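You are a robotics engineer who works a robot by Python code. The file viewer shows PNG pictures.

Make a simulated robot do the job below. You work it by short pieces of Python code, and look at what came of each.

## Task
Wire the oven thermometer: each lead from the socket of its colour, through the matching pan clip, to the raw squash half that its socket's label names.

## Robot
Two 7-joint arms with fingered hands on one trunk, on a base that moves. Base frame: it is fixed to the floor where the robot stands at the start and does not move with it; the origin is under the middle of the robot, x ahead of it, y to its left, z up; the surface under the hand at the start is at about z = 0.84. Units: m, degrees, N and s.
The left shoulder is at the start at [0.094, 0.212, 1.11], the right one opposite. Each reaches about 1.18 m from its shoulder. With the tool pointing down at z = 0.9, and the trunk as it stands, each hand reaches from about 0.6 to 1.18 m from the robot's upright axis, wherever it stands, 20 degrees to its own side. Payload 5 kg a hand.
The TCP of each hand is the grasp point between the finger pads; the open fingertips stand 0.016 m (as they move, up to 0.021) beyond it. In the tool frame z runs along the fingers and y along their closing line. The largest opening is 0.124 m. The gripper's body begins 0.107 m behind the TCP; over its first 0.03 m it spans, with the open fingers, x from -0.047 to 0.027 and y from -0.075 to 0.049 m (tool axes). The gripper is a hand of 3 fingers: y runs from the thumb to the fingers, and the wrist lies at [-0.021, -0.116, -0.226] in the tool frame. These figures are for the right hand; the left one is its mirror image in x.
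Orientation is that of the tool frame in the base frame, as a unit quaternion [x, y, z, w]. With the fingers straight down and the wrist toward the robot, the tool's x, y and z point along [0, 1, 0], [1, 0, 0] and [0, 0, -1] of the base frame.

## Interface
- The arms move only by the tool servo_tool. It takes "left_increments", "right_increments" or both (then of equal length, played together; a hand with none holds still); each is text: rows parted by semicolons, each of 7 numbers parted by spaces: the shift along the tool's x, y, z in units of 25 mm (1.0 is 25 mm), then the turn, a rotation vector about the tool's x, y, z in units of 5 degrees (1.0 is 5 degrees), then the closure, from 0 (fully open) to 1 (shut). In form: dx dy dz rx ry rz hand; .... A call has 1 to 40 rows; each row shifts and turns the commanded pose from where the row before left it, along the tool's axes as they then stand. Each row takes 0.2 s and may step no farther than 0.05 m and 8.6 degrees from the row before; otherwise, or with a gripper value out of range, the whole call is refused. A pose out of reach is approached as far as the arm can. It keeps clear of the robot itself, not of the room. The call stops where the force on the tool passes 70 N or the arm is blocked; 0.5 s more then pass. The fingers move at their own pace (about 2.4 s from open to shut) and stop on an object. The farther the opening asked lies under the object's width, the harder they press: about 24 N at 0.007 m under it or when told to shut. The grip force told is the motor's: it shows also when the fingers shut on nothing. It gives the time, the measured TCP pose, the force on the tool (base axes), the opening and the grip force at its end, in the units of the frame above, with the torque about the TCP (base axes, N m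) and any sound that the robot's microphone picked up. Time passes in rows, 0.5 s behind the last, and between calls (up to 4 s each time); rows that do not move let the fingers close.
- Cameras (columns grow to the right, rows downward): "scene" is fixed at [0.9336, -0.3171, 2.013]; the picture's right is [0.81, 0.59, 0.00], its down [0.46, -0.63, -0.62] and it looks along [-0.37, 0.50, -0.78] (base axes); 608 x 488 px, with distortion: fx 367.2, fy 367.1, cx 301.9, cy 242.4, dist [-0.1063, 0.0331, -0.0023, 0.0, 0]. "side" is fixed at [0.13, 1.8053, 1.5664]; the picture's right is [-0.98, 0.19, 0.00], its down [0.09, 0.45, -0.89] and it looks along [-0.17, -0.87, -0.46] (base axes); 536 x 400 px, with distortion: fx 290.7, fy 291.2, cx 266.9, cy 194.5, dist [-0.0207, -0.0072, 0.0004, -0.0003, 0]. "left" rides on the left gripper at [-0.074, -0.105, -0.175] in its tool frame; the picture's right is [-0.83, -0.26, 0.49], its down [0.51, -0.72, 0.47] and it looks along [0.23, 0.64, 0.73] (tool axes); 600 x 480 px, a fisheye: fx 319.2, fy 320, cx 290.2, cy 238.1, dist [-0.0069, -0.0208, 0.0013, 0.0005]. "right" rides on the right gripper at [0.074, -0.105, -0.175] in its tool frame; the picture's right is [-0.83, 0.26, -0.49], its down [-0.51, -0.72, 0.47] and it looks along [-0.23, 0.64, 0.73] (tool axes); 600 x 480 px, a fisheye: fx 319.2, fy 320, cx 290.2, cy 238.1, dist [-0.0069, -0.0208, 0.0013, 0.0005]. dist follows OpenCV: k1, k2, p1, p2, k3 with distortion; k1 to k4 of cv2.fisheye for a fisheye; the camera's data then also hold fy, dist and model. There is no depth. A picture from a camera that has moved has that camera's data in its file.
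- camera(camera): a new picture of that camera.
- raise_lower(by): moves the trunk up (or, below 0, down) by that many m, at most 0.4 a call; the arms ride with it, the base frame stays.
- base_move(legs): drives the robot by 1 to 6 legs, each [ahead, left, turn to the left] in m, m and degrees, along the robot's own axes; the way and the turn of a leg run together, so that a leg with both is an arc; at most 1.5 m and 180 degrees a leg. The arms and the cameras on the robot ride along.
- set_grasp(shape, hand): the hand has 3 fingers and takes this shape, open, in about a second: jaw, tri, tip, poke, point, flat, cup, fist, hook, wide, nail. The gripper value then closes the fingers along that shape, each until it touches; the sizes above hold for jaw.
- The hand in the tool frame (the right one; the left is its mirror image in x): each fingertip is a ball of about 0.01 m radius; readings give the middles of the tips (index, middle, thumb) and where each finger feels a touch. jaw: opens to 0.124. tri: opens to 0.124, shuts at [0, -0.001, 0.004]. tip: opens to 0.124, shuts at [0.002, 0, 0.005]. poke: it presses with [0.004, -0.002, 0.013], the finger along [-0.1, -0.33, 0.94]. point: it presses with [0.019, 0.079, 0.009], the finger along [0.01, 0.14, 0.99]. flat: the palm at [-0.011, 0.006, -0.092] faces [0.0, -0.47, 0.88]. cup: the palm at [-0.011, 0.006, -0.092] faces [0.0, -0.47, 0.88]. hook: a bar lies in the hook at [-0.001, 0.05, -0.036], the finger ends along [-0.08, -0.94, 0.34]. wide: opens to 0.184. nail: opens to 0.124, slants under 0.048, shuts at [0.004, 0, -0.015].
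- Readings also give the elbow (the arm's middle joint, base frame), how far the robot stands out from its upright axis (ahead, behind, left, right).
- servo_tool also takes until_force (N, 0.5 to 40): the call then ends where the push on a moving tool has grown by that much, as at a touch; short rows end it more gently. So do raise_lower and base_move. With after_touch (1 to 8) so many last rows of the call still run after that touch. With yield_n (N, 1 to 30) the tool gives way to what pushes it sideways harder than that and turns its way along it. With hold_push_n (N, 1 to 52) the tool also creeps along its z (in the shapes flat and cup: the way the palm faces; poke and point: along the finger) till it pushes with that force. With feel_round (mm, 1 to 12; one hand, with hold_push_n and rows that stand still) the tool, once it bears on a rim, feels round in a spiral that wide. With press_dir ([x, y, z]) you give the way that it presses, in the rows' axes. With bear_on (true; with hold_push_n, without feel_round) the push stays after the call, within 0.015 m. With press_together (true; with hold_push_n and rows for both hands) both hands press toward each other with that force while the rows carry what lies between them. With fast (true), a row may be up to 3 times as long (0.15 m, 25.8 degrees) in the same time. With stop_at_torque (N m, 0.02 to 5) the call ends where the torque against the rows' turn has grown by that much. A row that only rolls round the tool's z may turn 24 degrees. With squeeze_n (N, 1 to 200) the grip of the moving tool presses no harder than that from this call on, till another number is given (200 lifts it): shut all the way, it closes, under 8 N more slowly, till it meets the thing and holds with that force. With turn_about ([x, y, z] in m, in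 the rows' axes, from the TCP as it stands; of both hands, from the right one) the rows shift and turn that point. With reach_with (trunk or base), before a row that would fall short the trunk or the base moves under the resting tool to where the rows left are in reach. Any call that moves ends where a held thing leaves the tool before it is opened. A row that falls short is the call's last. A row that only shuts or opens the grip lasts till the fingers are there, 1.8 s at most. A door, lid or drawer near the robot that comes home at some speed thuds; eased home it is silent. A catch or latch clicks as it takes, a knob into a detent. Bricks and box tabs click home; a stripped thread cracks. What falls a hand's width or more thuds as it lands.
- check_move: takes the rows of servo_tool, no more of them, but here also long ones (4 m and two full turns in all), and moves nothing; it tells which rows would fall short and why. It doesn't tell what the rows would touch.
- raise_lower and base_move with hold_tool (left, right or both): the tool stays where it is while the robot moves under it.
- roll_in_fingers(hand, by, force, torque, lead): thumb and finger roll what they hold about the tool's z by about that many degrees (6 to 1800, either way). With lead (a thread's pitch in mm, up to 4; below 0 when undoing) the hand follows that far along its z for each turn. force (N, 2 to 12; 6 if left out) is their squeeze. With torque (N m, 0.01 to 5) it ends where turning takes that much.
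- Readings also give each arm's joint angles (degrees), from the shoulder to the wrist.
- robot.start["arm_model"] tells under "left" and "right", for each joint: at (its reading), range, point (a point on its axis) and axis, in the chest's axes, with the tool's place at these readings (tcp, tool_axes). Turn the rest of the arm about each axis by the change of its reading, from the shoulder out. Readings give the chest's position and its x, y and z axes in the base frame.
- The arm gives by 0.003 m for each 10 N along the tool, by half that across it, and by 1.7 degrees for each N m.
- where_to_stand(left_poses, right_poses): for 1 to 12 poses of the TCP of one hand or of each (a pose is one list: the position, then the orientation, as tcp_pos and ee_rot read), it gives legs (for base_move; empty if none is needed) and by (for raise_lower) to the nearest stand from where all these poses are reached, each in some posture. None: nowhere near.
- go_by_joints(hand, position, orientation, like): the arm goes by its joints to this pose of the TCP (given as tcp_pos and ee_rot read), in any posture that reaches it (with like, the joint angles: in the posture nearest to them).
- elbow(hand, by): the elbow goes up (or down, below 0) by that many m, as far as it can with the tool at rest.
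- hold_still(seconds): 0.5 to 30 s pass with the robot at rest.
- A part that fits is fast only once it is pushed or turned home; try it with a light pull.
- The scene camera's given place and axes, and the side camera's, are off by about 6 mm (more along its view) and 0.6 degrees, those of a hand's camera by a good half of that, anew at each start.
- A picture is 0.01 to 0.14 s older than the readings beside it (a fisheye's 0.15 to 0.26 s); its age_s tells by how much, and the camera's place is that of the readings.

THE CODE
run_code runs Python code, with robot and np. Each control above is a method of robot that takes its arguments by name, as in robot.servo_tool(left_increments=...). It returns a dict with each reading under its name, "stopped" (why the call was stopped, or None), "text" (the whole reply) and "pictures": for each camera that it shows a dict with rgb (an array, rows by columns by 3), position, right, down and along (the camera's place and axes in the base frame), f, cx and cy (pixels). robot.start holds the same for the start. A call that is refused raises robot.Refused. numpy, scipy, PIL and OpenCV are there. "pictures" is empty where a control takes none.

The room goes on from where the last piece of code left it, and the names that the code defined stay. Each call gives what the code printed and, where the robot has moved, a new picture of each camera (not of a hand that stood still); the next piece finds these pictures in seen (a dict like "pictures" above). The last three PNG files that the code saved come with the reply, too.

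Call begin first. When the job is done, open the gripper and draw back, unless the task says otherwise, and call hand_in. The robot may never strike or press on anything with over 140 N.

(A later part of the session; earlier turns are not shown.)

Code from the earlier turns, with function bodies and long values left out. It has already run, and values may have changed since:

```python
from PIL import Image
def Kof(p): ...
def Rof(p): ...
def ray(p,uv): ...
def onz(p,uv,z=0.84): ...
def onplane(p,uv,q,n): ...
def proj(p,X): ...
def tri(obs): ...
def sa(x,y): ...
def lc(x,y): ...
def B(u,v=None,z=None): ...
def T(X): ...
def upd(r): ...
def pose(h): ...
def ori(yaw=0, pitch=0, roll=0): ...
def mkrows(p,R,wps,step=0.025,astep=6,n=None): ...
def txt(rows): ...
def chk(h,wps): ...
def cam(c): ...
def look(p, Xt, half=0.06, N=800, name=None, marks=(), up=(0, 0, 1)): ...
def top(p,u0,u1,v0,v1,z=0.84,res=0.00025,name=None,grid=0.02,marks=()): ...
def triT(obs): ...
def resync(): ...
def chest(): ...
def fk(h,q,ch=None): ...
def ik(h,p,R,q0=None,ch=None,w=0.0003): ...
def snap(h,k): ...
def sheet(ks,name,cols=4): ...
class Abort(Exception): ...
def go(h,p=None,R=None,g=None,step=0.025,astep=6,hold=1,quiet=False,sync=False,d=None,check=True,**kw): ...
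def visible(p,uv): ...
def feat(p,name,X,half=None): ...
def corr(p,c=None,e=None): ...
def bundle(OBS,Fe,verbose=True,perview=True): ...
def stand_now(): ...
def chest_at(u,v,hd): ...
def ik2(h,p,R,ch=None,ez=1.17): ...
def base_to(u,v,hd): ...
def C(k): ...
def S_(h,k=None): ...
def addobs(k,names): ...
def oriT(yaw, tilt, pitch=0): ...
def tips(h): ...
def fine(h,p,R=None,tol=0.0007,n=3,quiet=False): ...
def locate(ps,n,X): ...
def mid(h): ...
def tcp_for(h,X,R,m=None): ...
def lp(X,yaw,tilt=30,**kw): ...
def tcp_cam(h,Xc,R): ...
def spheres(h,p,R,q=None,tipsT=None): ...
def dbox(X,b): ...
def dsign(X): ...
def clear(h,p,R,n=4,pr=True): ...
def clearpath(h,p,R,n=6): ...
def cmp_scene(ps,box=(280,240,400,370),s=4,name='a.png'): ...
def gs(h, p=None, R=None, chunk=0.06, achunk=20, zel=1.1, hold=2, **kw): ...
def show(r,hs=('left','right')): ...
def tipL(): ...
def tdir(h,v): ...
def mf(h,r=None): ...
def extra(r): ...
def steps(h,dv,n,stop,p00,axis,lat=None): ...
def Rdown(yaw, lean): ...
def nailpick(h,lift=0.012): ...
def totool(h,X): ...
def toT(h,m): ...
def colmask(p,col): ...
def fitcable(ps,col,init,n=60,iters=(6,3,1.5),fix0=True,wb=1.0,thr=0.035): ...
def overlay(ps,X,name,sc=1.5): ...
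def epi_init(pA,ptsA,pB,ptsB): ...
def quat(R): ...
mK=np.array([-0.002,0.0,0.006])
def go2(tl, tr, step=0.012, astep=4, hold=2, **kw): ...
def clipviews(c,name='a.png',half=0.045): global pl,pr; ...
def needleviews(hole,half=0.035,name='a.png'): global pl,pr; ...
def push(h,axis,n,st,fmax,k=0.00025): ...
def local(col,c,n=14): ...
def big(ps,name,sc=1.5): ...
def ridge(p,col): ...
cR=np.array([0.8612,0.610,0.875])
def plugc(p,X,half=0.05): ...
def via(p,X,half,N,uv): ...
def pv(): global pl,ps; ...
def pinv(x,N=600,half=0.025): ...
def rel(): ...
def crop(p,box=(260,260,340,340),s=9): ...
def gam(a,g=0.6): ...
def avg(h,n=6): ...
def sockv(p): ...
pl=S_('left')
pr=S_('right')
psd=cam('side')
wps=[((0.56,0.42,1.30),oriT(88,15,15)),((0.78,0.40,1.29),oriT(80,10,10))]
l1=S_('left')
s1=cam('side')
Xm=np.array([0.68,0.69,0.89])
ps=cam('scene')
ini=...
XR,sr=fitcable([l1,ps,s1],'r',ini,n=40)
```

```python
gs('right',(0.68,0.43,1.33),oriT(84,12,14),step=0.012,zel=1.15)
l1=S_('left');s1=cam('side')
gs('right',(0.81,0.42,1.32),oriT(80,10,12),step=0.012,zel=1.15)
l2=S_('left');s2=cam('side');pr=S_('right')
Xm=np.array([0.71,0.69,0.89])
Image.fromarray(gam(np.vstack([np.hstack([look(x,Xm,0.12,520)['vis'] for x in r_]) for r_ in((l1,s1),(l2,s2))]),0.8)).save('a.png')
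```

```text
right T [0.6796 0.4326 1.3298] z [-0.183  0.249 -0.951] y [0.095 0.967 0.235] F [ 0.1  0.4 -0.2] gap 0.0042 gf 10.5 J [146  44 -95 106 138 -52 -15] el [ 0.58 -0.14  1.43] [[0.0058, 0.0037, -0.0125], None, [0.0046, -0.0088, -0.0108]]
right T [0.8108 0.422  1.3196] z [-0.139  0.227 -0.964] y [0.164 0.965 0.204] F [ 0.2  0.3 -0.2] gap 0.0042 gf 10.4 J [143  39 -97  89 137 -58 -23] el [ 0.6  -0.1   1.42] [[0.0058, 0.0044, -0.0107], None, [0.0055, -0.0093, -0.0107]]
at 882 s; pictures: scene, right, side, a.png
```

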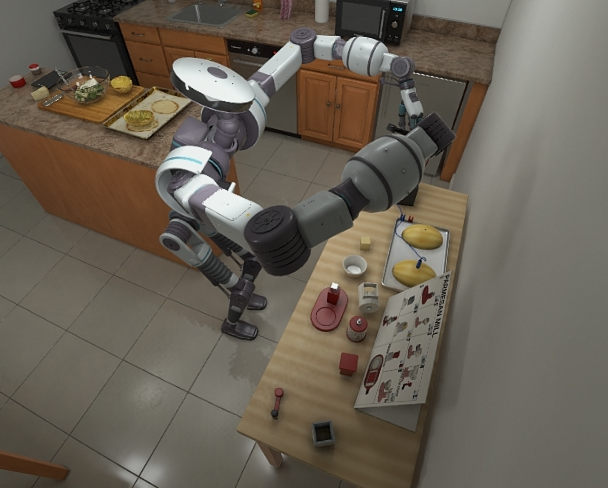

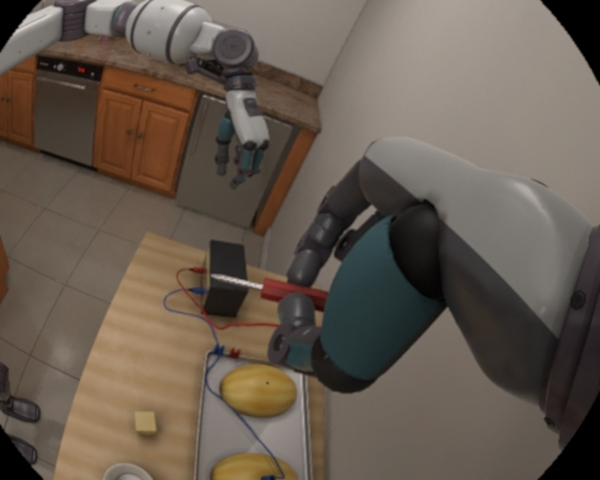

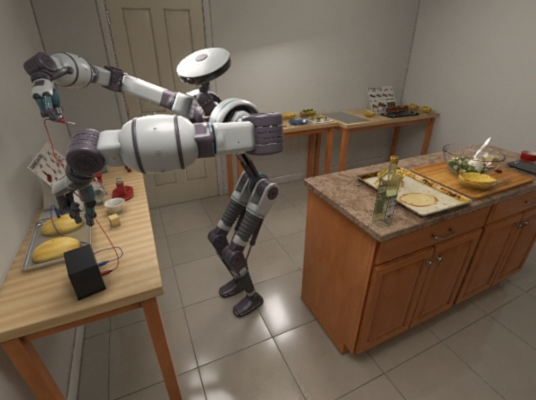

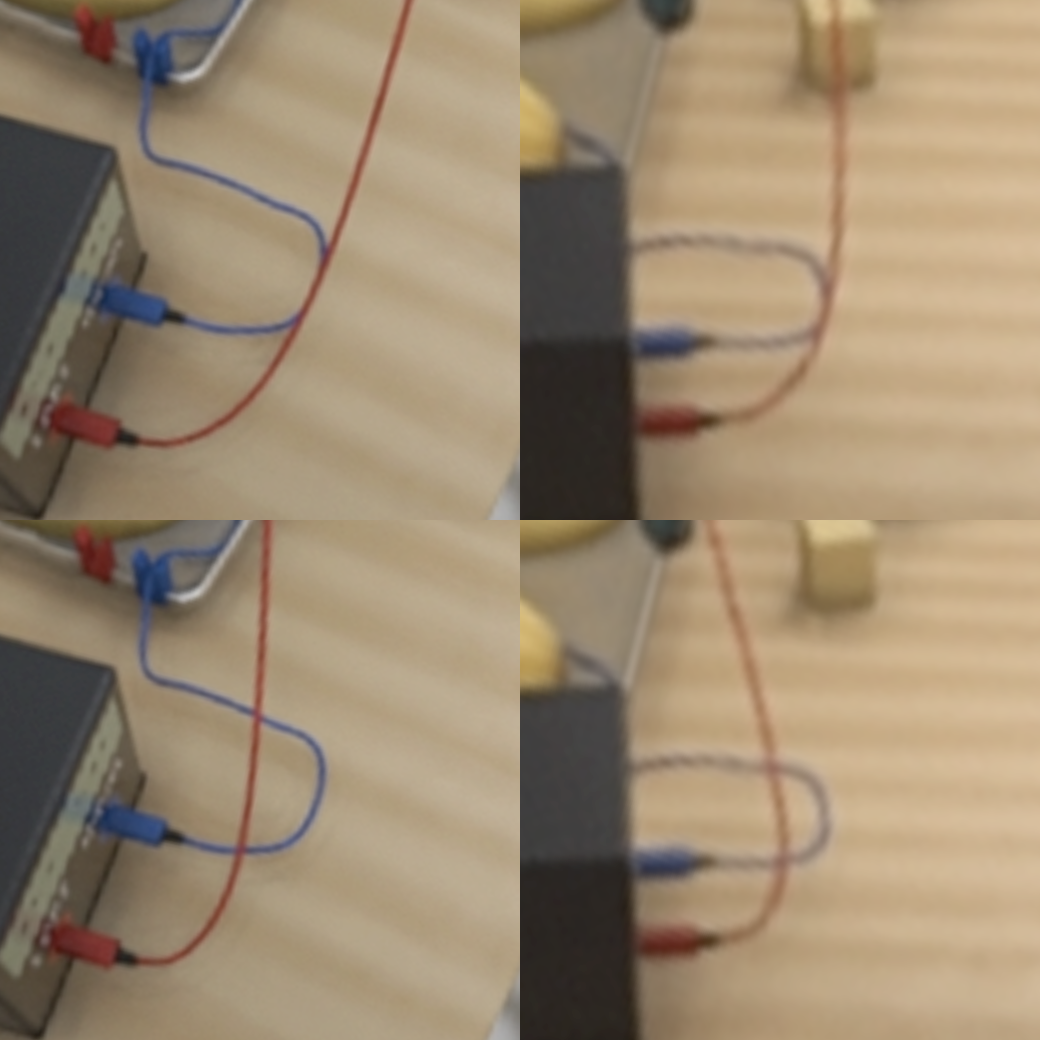

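```python
Rh=oriT(78,8,0);clear('right',np.array((0.80,0.25,1.11)),Rh)
gs('right',(0.80,0.25,1.11),Rh,step=0.012,zel=1.15)
l1=S_('left')
go('left',(0.76,0.60,1.08),oriT(5,-20),step=0.015,hold=4)
pl=S_('left');pr=S_('right');ps=cam('scene');psd=cam('side')
big([pl,pr],'a.png')
```

```text
right [0.8  0.25 1.11] J [ 137   56 -107  103  124  -57  -27] ik 0.000 [('housing', 0.153, 'hand1'), ('sign', 0.177, 'hand3'), ('post', 0.197, 'hand1'), ('sqR', 0.204, 'hand0')]
right T [0.8025 0.2519 1.1093] z [-0.133  0.027 -0.991] y [0.198 0.98  0.001] F [ 0.1  0.1 -0.6] gap 0.0042 gf 10.8 J [ 137   56 -107  103  125  -57  -28] el [ 0.55 -0.21  1.34] [[0.0055, 0.0044, -0.0112], None, [0.0052, -0.0088, -0.0108]]
left T [0.7585 0.6004 1.0826] z [ 0.028 -0.343 -0.939] y [ 0.996  0.088 -0.003] F [ 0.1 -0.1 -0.2] gap 0.0208 gf 0.1 J [-20 125  42 118  81 -34  69] el [0.29 0.93 1.42]
at 894 s; pictures: scene, right, left, side, a.png
```

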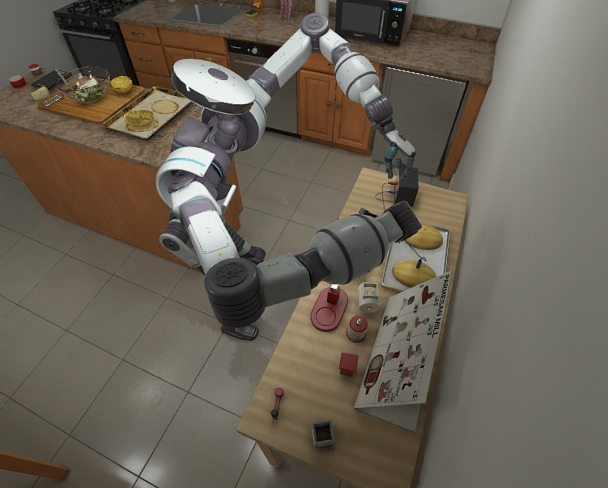

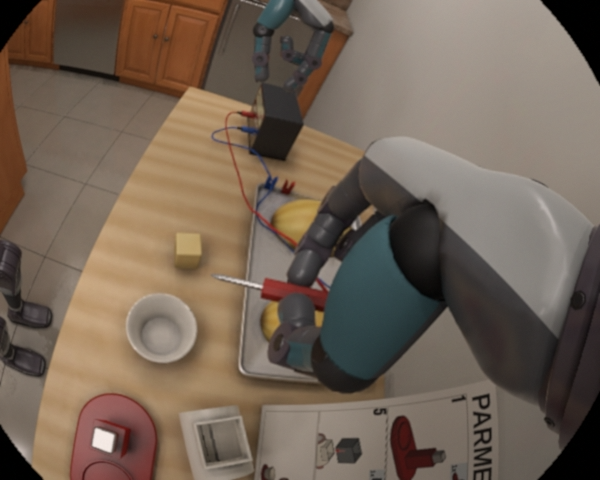

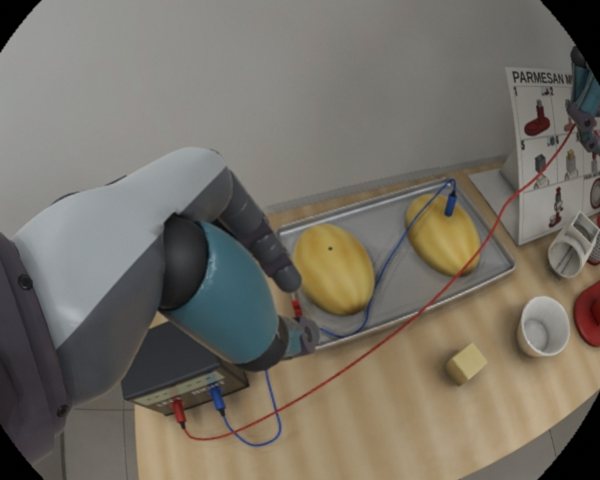

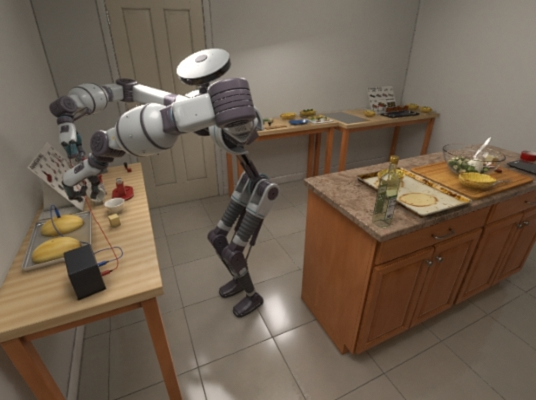

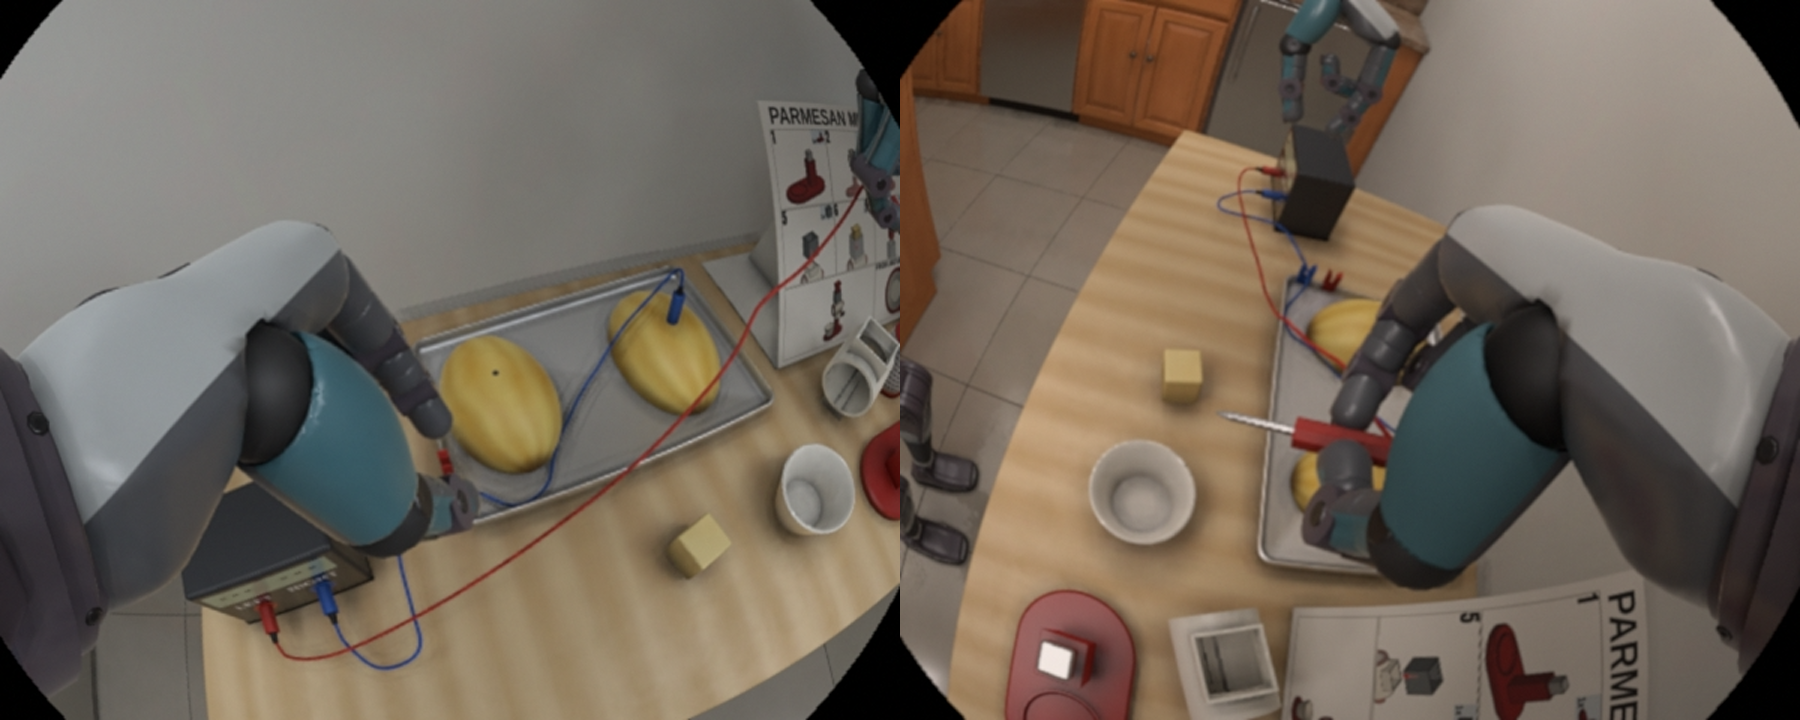

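```python
ptsL=np.array([(275,640),(282,654),(305,659),(350,649),(415,618),(480,580),(550,533),(620,478),(680,420),(720,375),(745,335),(762,303),(800,268),(830,235),(860,188)])/1.5
ptsR=(np.array([(1260,170),(1243,172),(1239,190),(1246,225),(1258,270),(1272,305),(1295,328),(1320,350),(1343,368)])-[900,0])/1.5
init=epi_init(pr,ptsR,pl,ptsL);print(init[::4].round(3),init[-1])
XR,sr=fitcable([pl,pr,psd,l1],'r',init,n=50)
for a,b in zip(sr[::2],XR[::2]): print('%.3f'%a,b.round(4))
overlay([pl,pr],XR,'b.png')
```

```text
[[0.722 0.793 0.873]
 [0.702 0.761 0.866]
 [0.72  0.656 0.902]
 [0.737 0.598 0.914]
 [0.753 0.551 0.922]
 [0.768 0.507 0.934]
 [0.781 0.467 0.948]
 [0.795 0.421 0.983]
 [0.807 0.388 1.008]
 [0.819 0.366 1.024]] [0.8276 0.3513 1.035 ]
0.000 [0.7225 0.7925 0.8739]
0.020 [0.7061 0.7818 0.8769]
0.040 [0.6999 0.7632 0.8757]
0.060 [0.701  0.7432 0.8743]
0.080 [0.7048 0.7236 0.8754]
0.101 [0.7096 0.7044 0.8789]
0.121 [0.7146 0.6855 0.8836]
0.141 [0.7198 0.6667 0.8886]
0.161 [0.7252 0.6479 0.8933]
0.181 [0.7308 0.6292 0.898 ]
0.201 [0.7365 0.6106 0.903 ]
0.221 [0.7421 0.5921 0.9085]
0.241 [0.7477 0.5736 0.914 ]
0.261 [0.7537 0.555  0.9186]
0.281 [0.7602 0.5363 0.9219]
0.302 [0.7667 0.5175 0.9249]
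0.322 [0.7728 0.4988 0.9291]
0.342 [0.7785 0.4808 0.9359]
0.362 [0.7834 0.4637 0.9453]
0.382 [0.7878 0.448  0.957 ]
0.402 [0.7919 0.4331 0.9699]
0.422 [0.7964 0.4181 0.9825]
0.442 [0.8017 0.4029 0.9946]
0.462 [0.8079 0.3878 1.0062]
0.482 [0.8156 0.3734 1.018 ]
at 894 s; pictures: b.png
```

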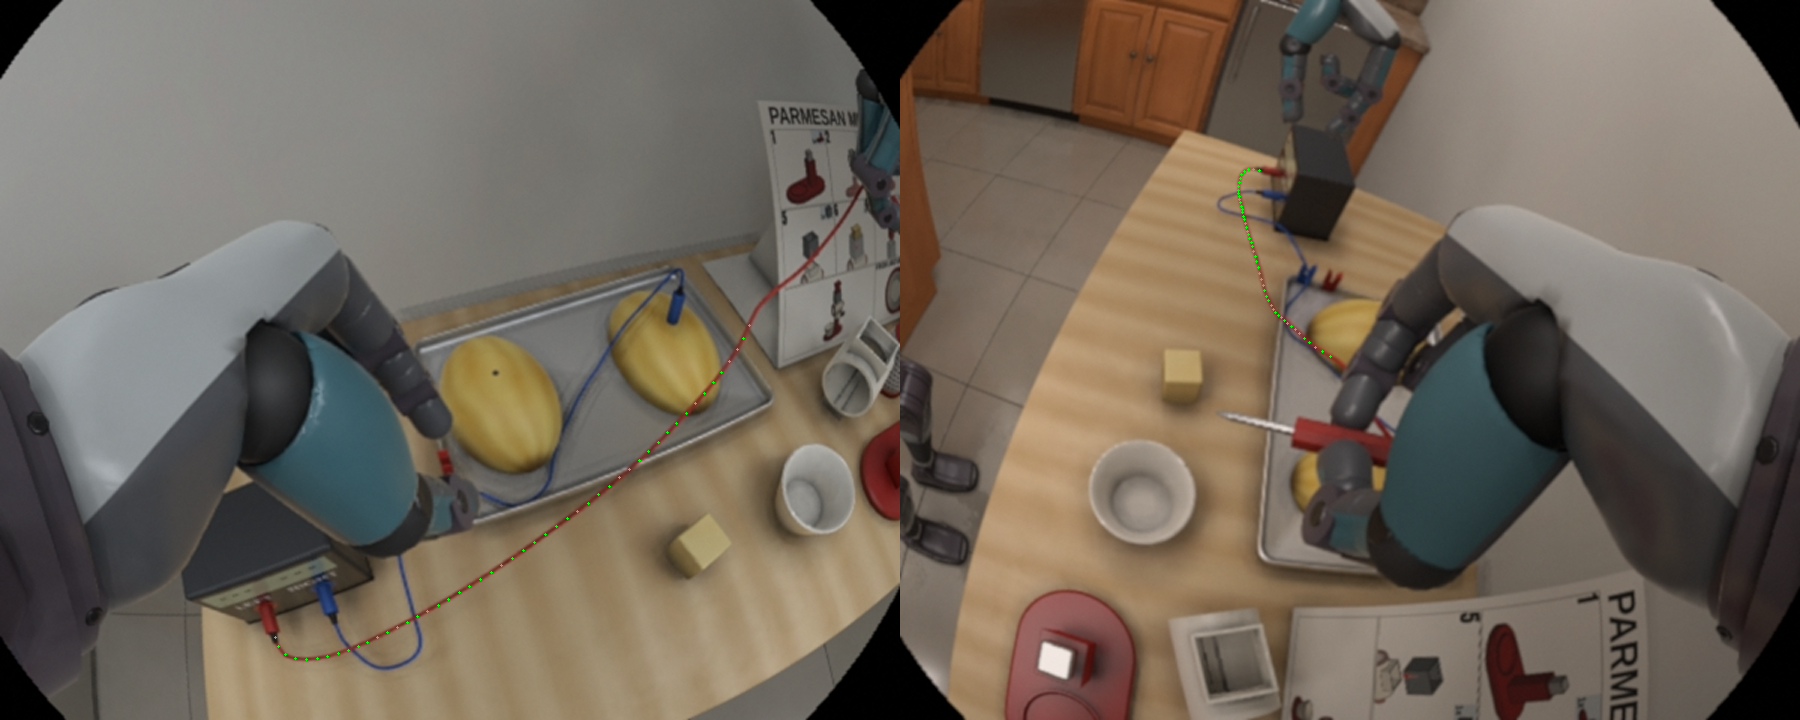

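```python
def at(X,s,s0):
    P=np.array([np.interp(s0,s,X[:,k]) for k in range(3)]);t=np.array([np.interp(s0+.012,s,X[:,k])-np.interp(s0-.012,s,X[:,k]) for k in range(3)]);t/=np.linalg.norm(t)
    return P,t
P,t=at(XR,sr,0.30);yaw=np.degrees(np.arctan2(t[1],t[0]))+90;print(P,t,yaw,np.degrees(np.arcsin(t[2])))
RK=oriT(yaw,-5);p=tcp_for('left',P,RK,mK);clear('left',p,RK)
L0=pl
go('left',p+[0,0.02,0.09],RK,step=0.012,hold=3);L1=S_('left')
go('left',p+[0,0.003,0.035],RK,step=0.008,hold=3);fine('left',p+[0,0.003,0.035],RK,quiet=True);L2=S_('left')
pr=S_('right');psd=cam('side')
XR,sr=fitcable([L0,L1,L2,pr,psd],'r',XR,n=50)
P2,t2=at(XR,sr,0.30);print(P2,t2)
Image.fromarray(np.hstack([look(x,P2,0.06,600,marks=list(XR[::2]))['vis'] for x in(L1,L2,pr)])).save('a.png')
```

```text
[0.7662 0.5189 0.9247] [ 0.315  -0.9345  0.1655] 18.627825124472253 9.526485664036498
left [0.765 0.521 0.93 ] J [-39 143  48 121  50 -57 110] ik 0.000 [('sqL', 0.055, 'hand2'), ('pan', 0.056, 'hand0'), ('table', 0.075, 'hand0'), ('clips', 0.082, 'hand0')]
left T [0.7645 0.5391 1.0239] z [ 0.034 -0.09  -0.995] y [0.946 0.323 0.003] F [ 0.1  0.  -0.1] gap 0.0208 gf 0.1 J [-27 141  47 122  62 -56 102] el [0.4  0.86 1.45] 
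left T [0.7638 0.5234 0.9699] z [ 0.028 -0.085 -0.996] y [ 0.946  0.323 -0.001] F [ 0.1 -0.   0. ] gap 0.0208 gf 0.0 J [-39 139  55 122  54 -62 104] el [0.43 0.87 1.37] 
[0.7674 0.5187 0.9222] [ 0.286  -0.934   0.2139]
at 901 s; pictures: scene, left, side, a.png
```

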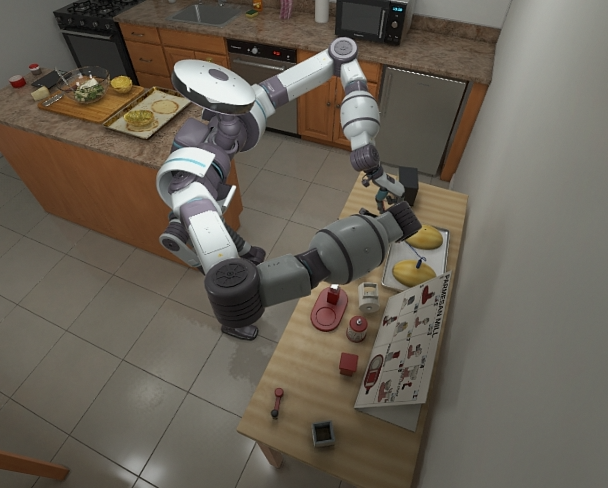

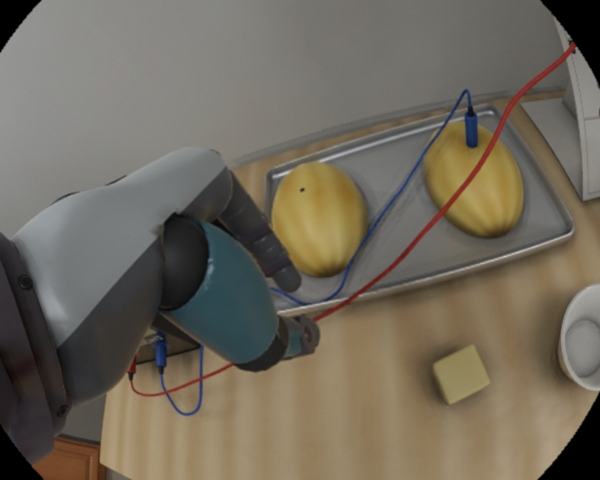

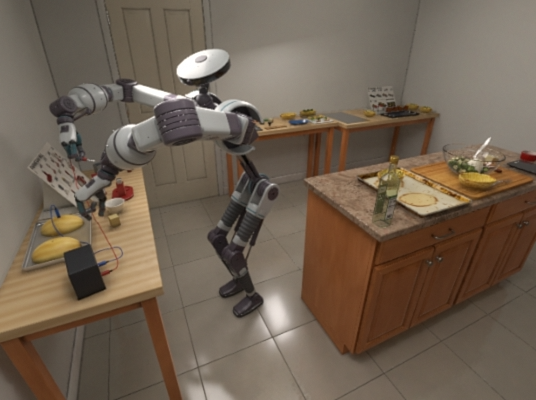

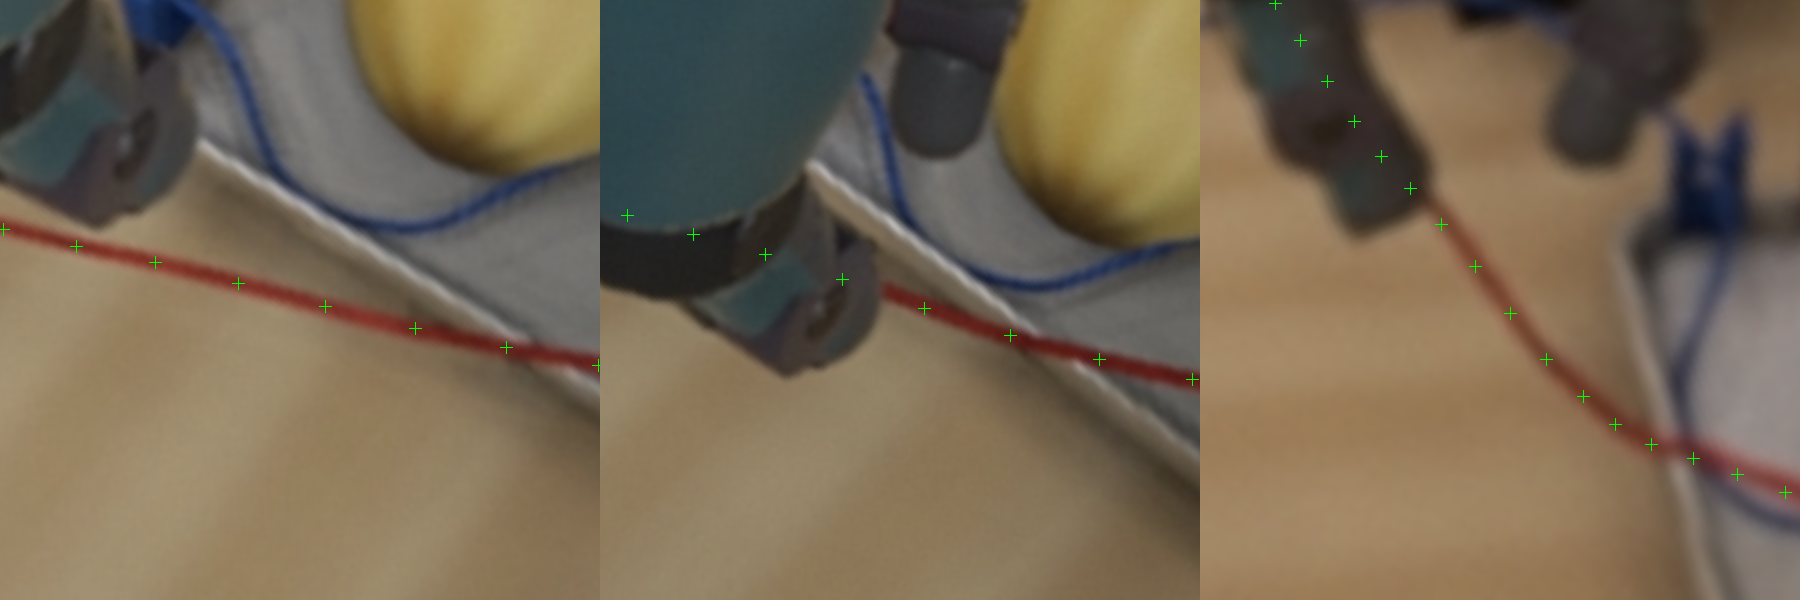

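```python
p=tcp_for('left',P2+[0,0,0.0005],RK,mK)
go('left',p+[0,0,0.012],RK,step=0.006,hold=2,quiet=True);fine('left',p,RK)
def kv(N=600,half=0.04):
    t=tips('left');c=toT('left',mK)
    return np.hstack([look(S_(h),c,half,N,marks=[c,t[0],t[2]])['vis'] for h in('left','right')])
a=kv()
r=go('left',g=1.0,hold=9,squeeze_n=10);print(r['left_fingertips'])
b=kv()
Image.fromarray(np.vstack([a,b])).save('a.png')
```

```text
left T [0.7668 0.522  0.928 ] z [ 0.032 -0.078 -0.996] y [0.948 0.318 0.005] F [ 0.3  0.1 -0.2] gap 0.0208 gf 0.1 J [-43 141  54 120  49 -61 106] el [0.45 0.86 1.36] 
left T [0.7669 0.522  0.9279] z [ 0.032 -0.078 -0.996] y [0.948 0.318 0.005] F [-0.  -0.1  0.1] gap 0.0002 gf 10.0 J [-43 141  54 120  49 -61 106] el [0.45 0.86 1.36] 
[[-0.0041, 0.0055, 0.0047], [0.0125, -0.0038, -0.0715], [0.0008, -0.0108, 0.0057]]
at 907 s; pictures: scene, left, side, a.png
```

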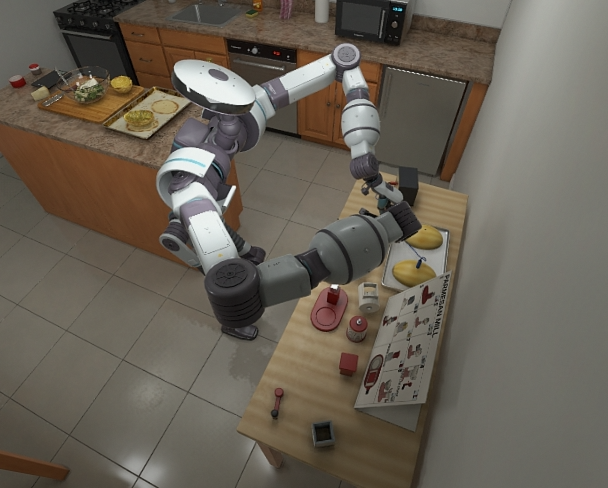

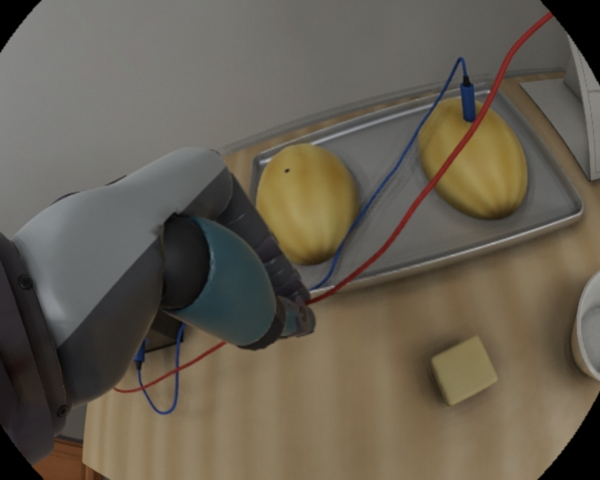

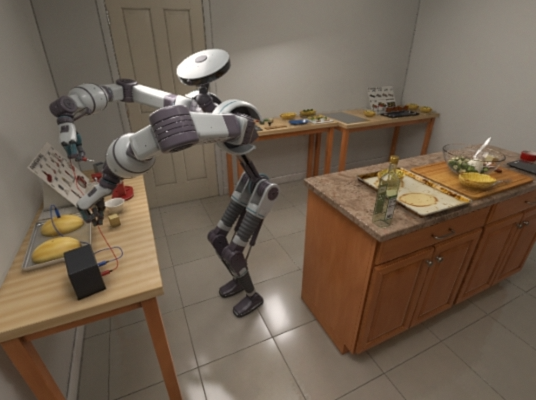

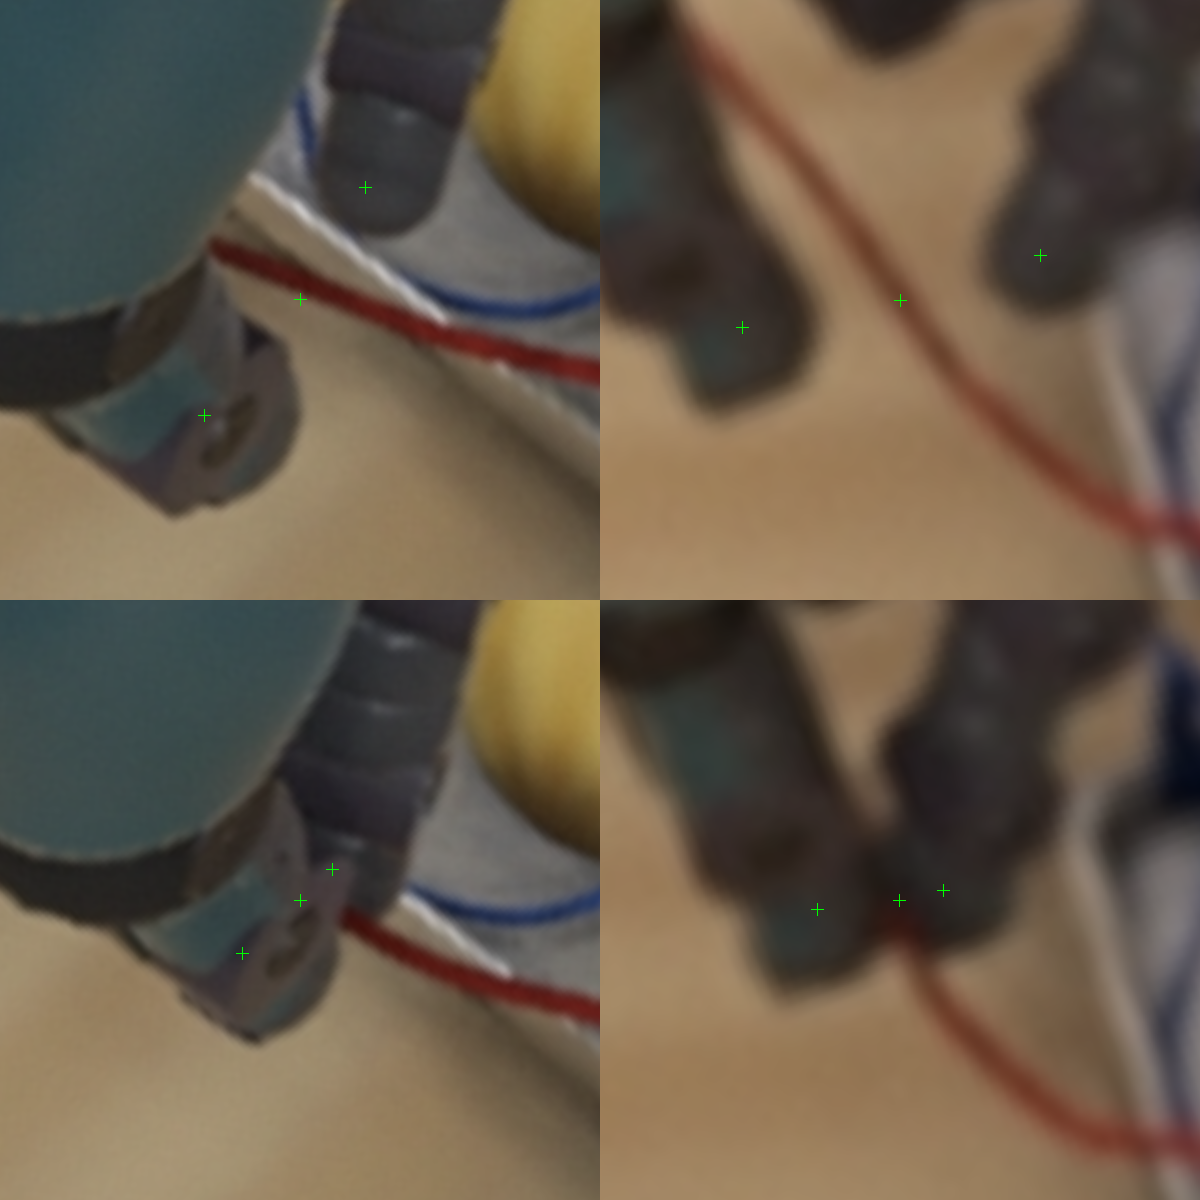

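```python
def LK(X,yaw,tilt=0,pitch=0):
    R=oriT(yaw,tilt,pitch);return (tcp_for('left',X,R,mK),R)
st=[(LK((0.825,0.575,0.935),25,-5),((0.82,0.315,1.11),Rh)),(LK((0.866,0.632,0.925),22,0),((0.83,0.375,1.09),Rh))]
for L,R_ in st: clear('left',*L);clear('right',np.array(R_[0]),R_[1])
o=[]
for L,R_ in st:
    go2(L,R_,step=0.006);o.append((S_('left'),S_('right')))
pl,pr=o[-1]
Xm=np.array([0.80,0.66,0.89])
Image.fromarray(gam(np.vstack([np.hstack([look(x,Xm,0.14,600)['vis'] for x in r_]) for r_ in o]),0.8)).save('a.png')
```

```text
left [0.824 0.577 0.941] J [-42 140  54 112  55 -59 102] ik 0.000 [('sqL', 0.026, 'hand0'), ('clips', 0.043, 'hand0'), ('pan', 0.064, 'hand0'), ('table', 0.086, 'hand0')]
right [0.82  0.315 1.11 ] J [ 138   48 -108   99  126  -54  -25] ik 0.000 [('other', 0.128, 'hand2'), ('housing', 0.177, 'hand1'), ('sign', 0.177, 'hand1'), ('wall', 0.188, 'wr')]
left [0.865 0.634 0.931] J [-43 140  52 103  58 -55  90] ik 0.000 [('clips', 0.03, 'hand1'), ('sqL', 0.038, 'hand1'), ('pan', 0.055, 'hand1'), ('therm', 0.06, 'hand3')]
right [0.83  0.375 1.09 ] J [ 135   42 -107   96  124  -51  -22] ik 0.000 [('other', 0.11, 'hand2'), ('sqR', 0.175, 'hand0'), ('wall', 0.178, 'wr'), ('sign', 0.187, 'hand8')]
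left T [0.823  0.5771 0.9431] z [ 0.034 -0.085 -0.996] y [ 0.906  0.423 -0.005] F [-0.4 -0.1 -0. ] gap 0.0002 gf 10.0 J [-44 140  55 111  54 -59 102] el [0.44 0.87 1.35] 
right T [0.8204 0.3166 1.1119] z [-0.133  0.027 -0.991] y [0.198 0.98  0.001] F [-0.1  0.3 -0.3] gap 0.0038 gf 10.4 J [ 136   48 -107   98  125  -54  -25] el [ 0.59 -0.16  1.35] [[0.0036, 0.0045, -0.0114], None, [0.0043, -0.0084, -0.011]]
left T [0.8633 0.6323 0.932 ] z [-0.001 -0.004 -1.   ] y [ 0.928  0.373 -0.003] F [ 0.3 -0.1 -0.4] gap 0.0002 gf 10.2 J [-43 140  52 103  58 -55  90] el [0.44 0.87 1.35] 
right T [0.8304 0.3774 1.0904] z [-0.133  0.027 -0.991] y [0.198 0.98  0.001] F [ 0.1  0.1 -0. ] gap 0.0038 gf 10.8 J [ 135   41 -108   96  124  -51  -23] el [ 0.62 -0.12  1.35] [[0.0038, 0.0034, -0.0107], None, [0.005, -0.0088, -0.0118]]
at 914 s; pictures: scene, right, left, side, a.png
```

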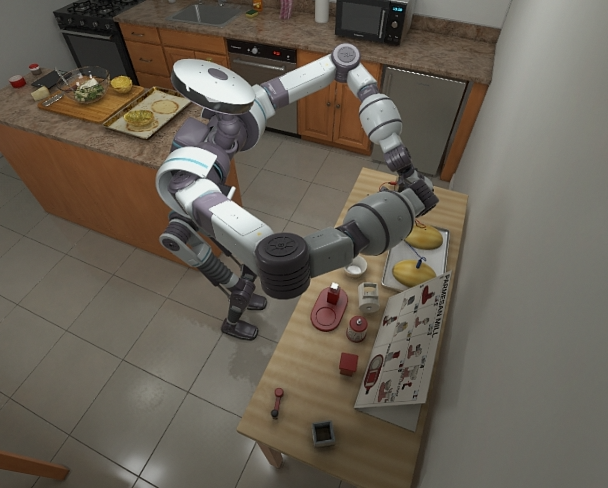

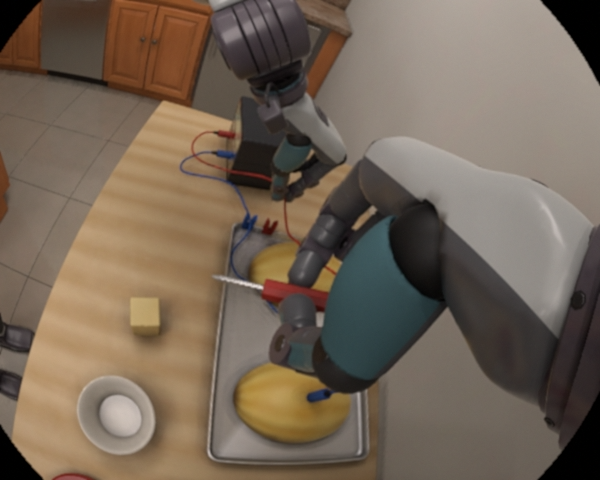

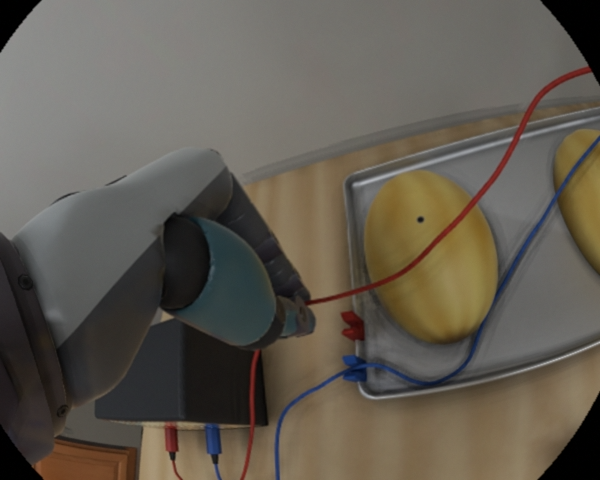

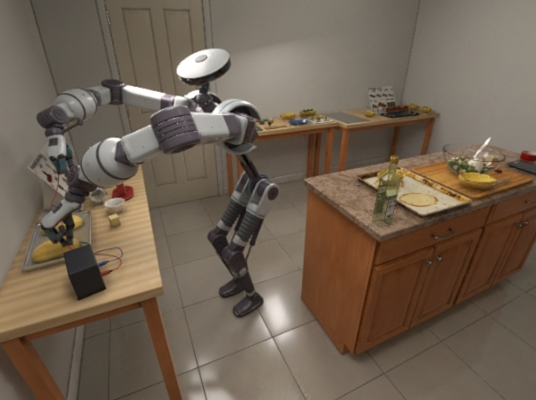

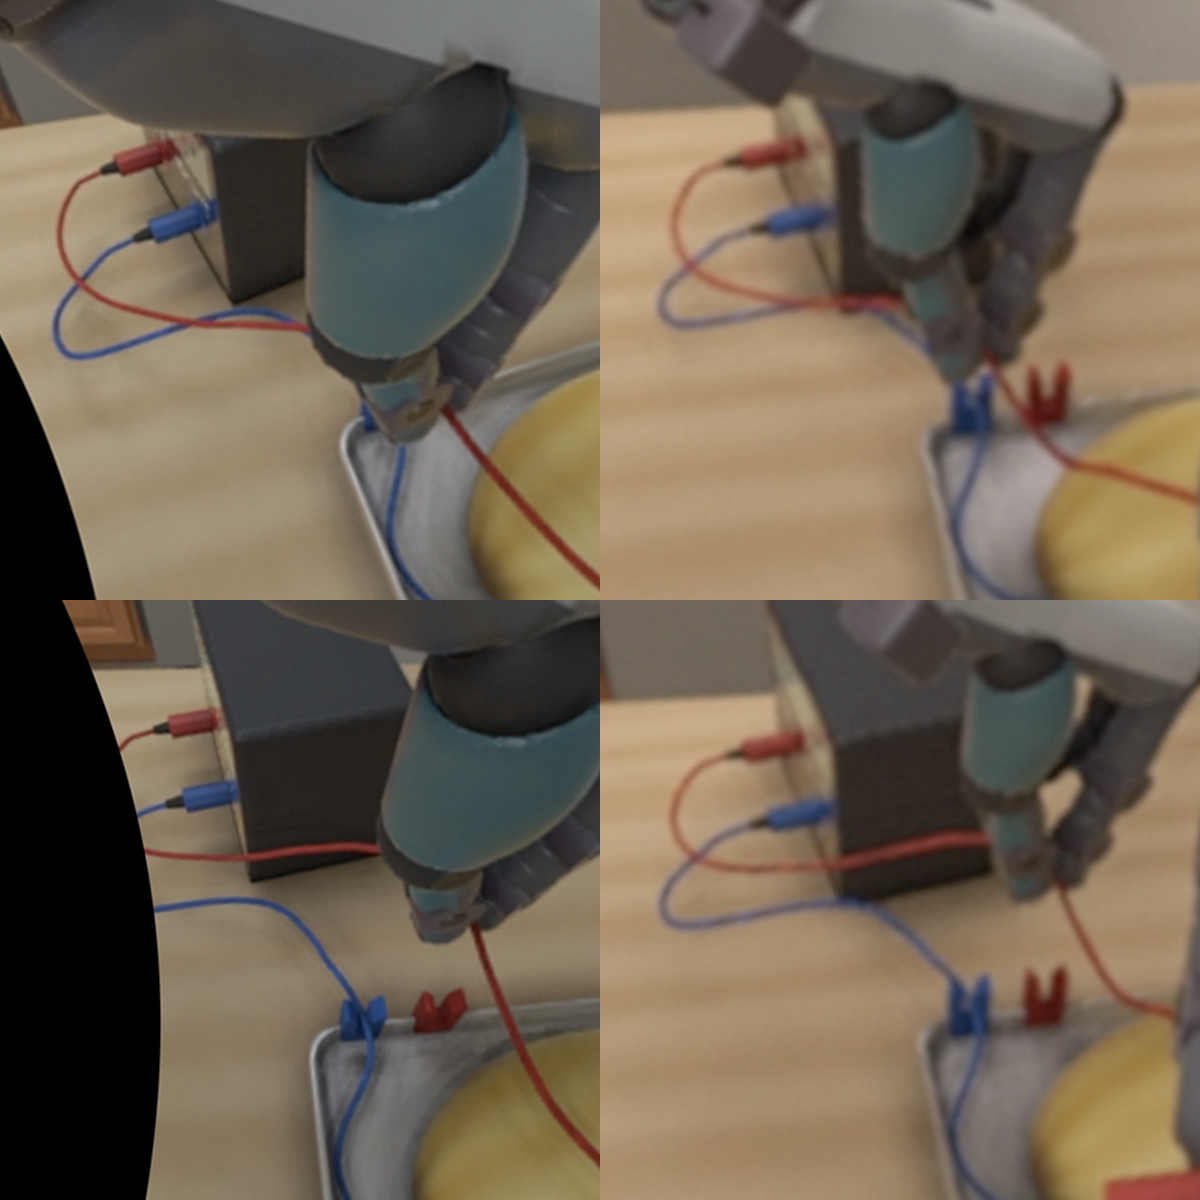

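```python
L=LK((0.863,0.643,0.905),6,0);clear('left',*L)
go2(L,((0.82,0.385,1.07),Rh),step=0.005)
pl=S_('left');pr=S_('right');psd=cam('side')
c=toT('left',mK)
ini=np.array([c+[0,-0.01,0],c+[0.003,-0.05,0.002],c+[0.008,-0.09,0.02],c+[0.012,-0.13,0.05]])
XK,sk=fitcable([pl,pr],'r',ini,n=16,fix0=False,wb=0.5);print(c);print(XK.round(4))
Image.fromarray(gam(np.hstack([look(x,cR+[0,0,0.015],0.07,800,marks=list(XK)+[cR])['vis'] for x in(pl,pr)]),0.8)).save('a.png')
```

```text
left [0.863 0.645 0.911] J [-44 137  50 101  59 -42  73] ik 0.000 [('clips', 0.021, 'hand1'), ('pan', 0.04, 'hand1'), ('sqL', 0.047, 'hand1'), ('therm', 0.054, 'hand4')]
left T [0.8608 0.6433 0.9125] z [-0.005 -0.004 -1.   ] y [ 0.994  0.111 -0.005] F [-0.3  0.  -0.3] gap 0.0002 gf 10.5 J [-44 137  50 102  59 -42  74] el [0.42 0.88 1.34] 
right T [0.8191 0.3871 1.0707] z [-0.133  0.027 -0.991] y [0.198 0.98  0.001] F [ 0.2  0.  -0.4] gap 0.0038 gf 10.8 J [ 134   41 -108   97  122  -49  -21] el [ 0.62 -0.12  1.34] [[0.0043, 0.0042, -0.0111], None, [0.0034, -0.0086, -0.0111]]
[0.861  0.6413 0.9065]
[[0.8589 0.6328 0.9071]
 [0.8585 0.6241 0.9051]
 [0.8584 0.6153 0.9039]
 [0.8585 0.6065 0.9034]
 [0.8587 0.5977 0.9037]
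 [0.859  0.5889 0.905 ]
 [0.8591 0.5803 0.9073]
 [0.8593 0.5722 0.9107]
 [0.86   0.5646 0.9154]
 [0.8611 0.5579 0.921 ]
 [0.8624 0.5518 0.9273]
 [0.8634 0.546  0.934 ]
 [0.8641 0.5404 0.9408]
 [0.8643 0.5349 0.9477]
 [0.8643 0.5295 0.9548]
 [0.8641 0.5245 0.9621]]
at 916 s; pictures: scene, right, left, side, a.png
```

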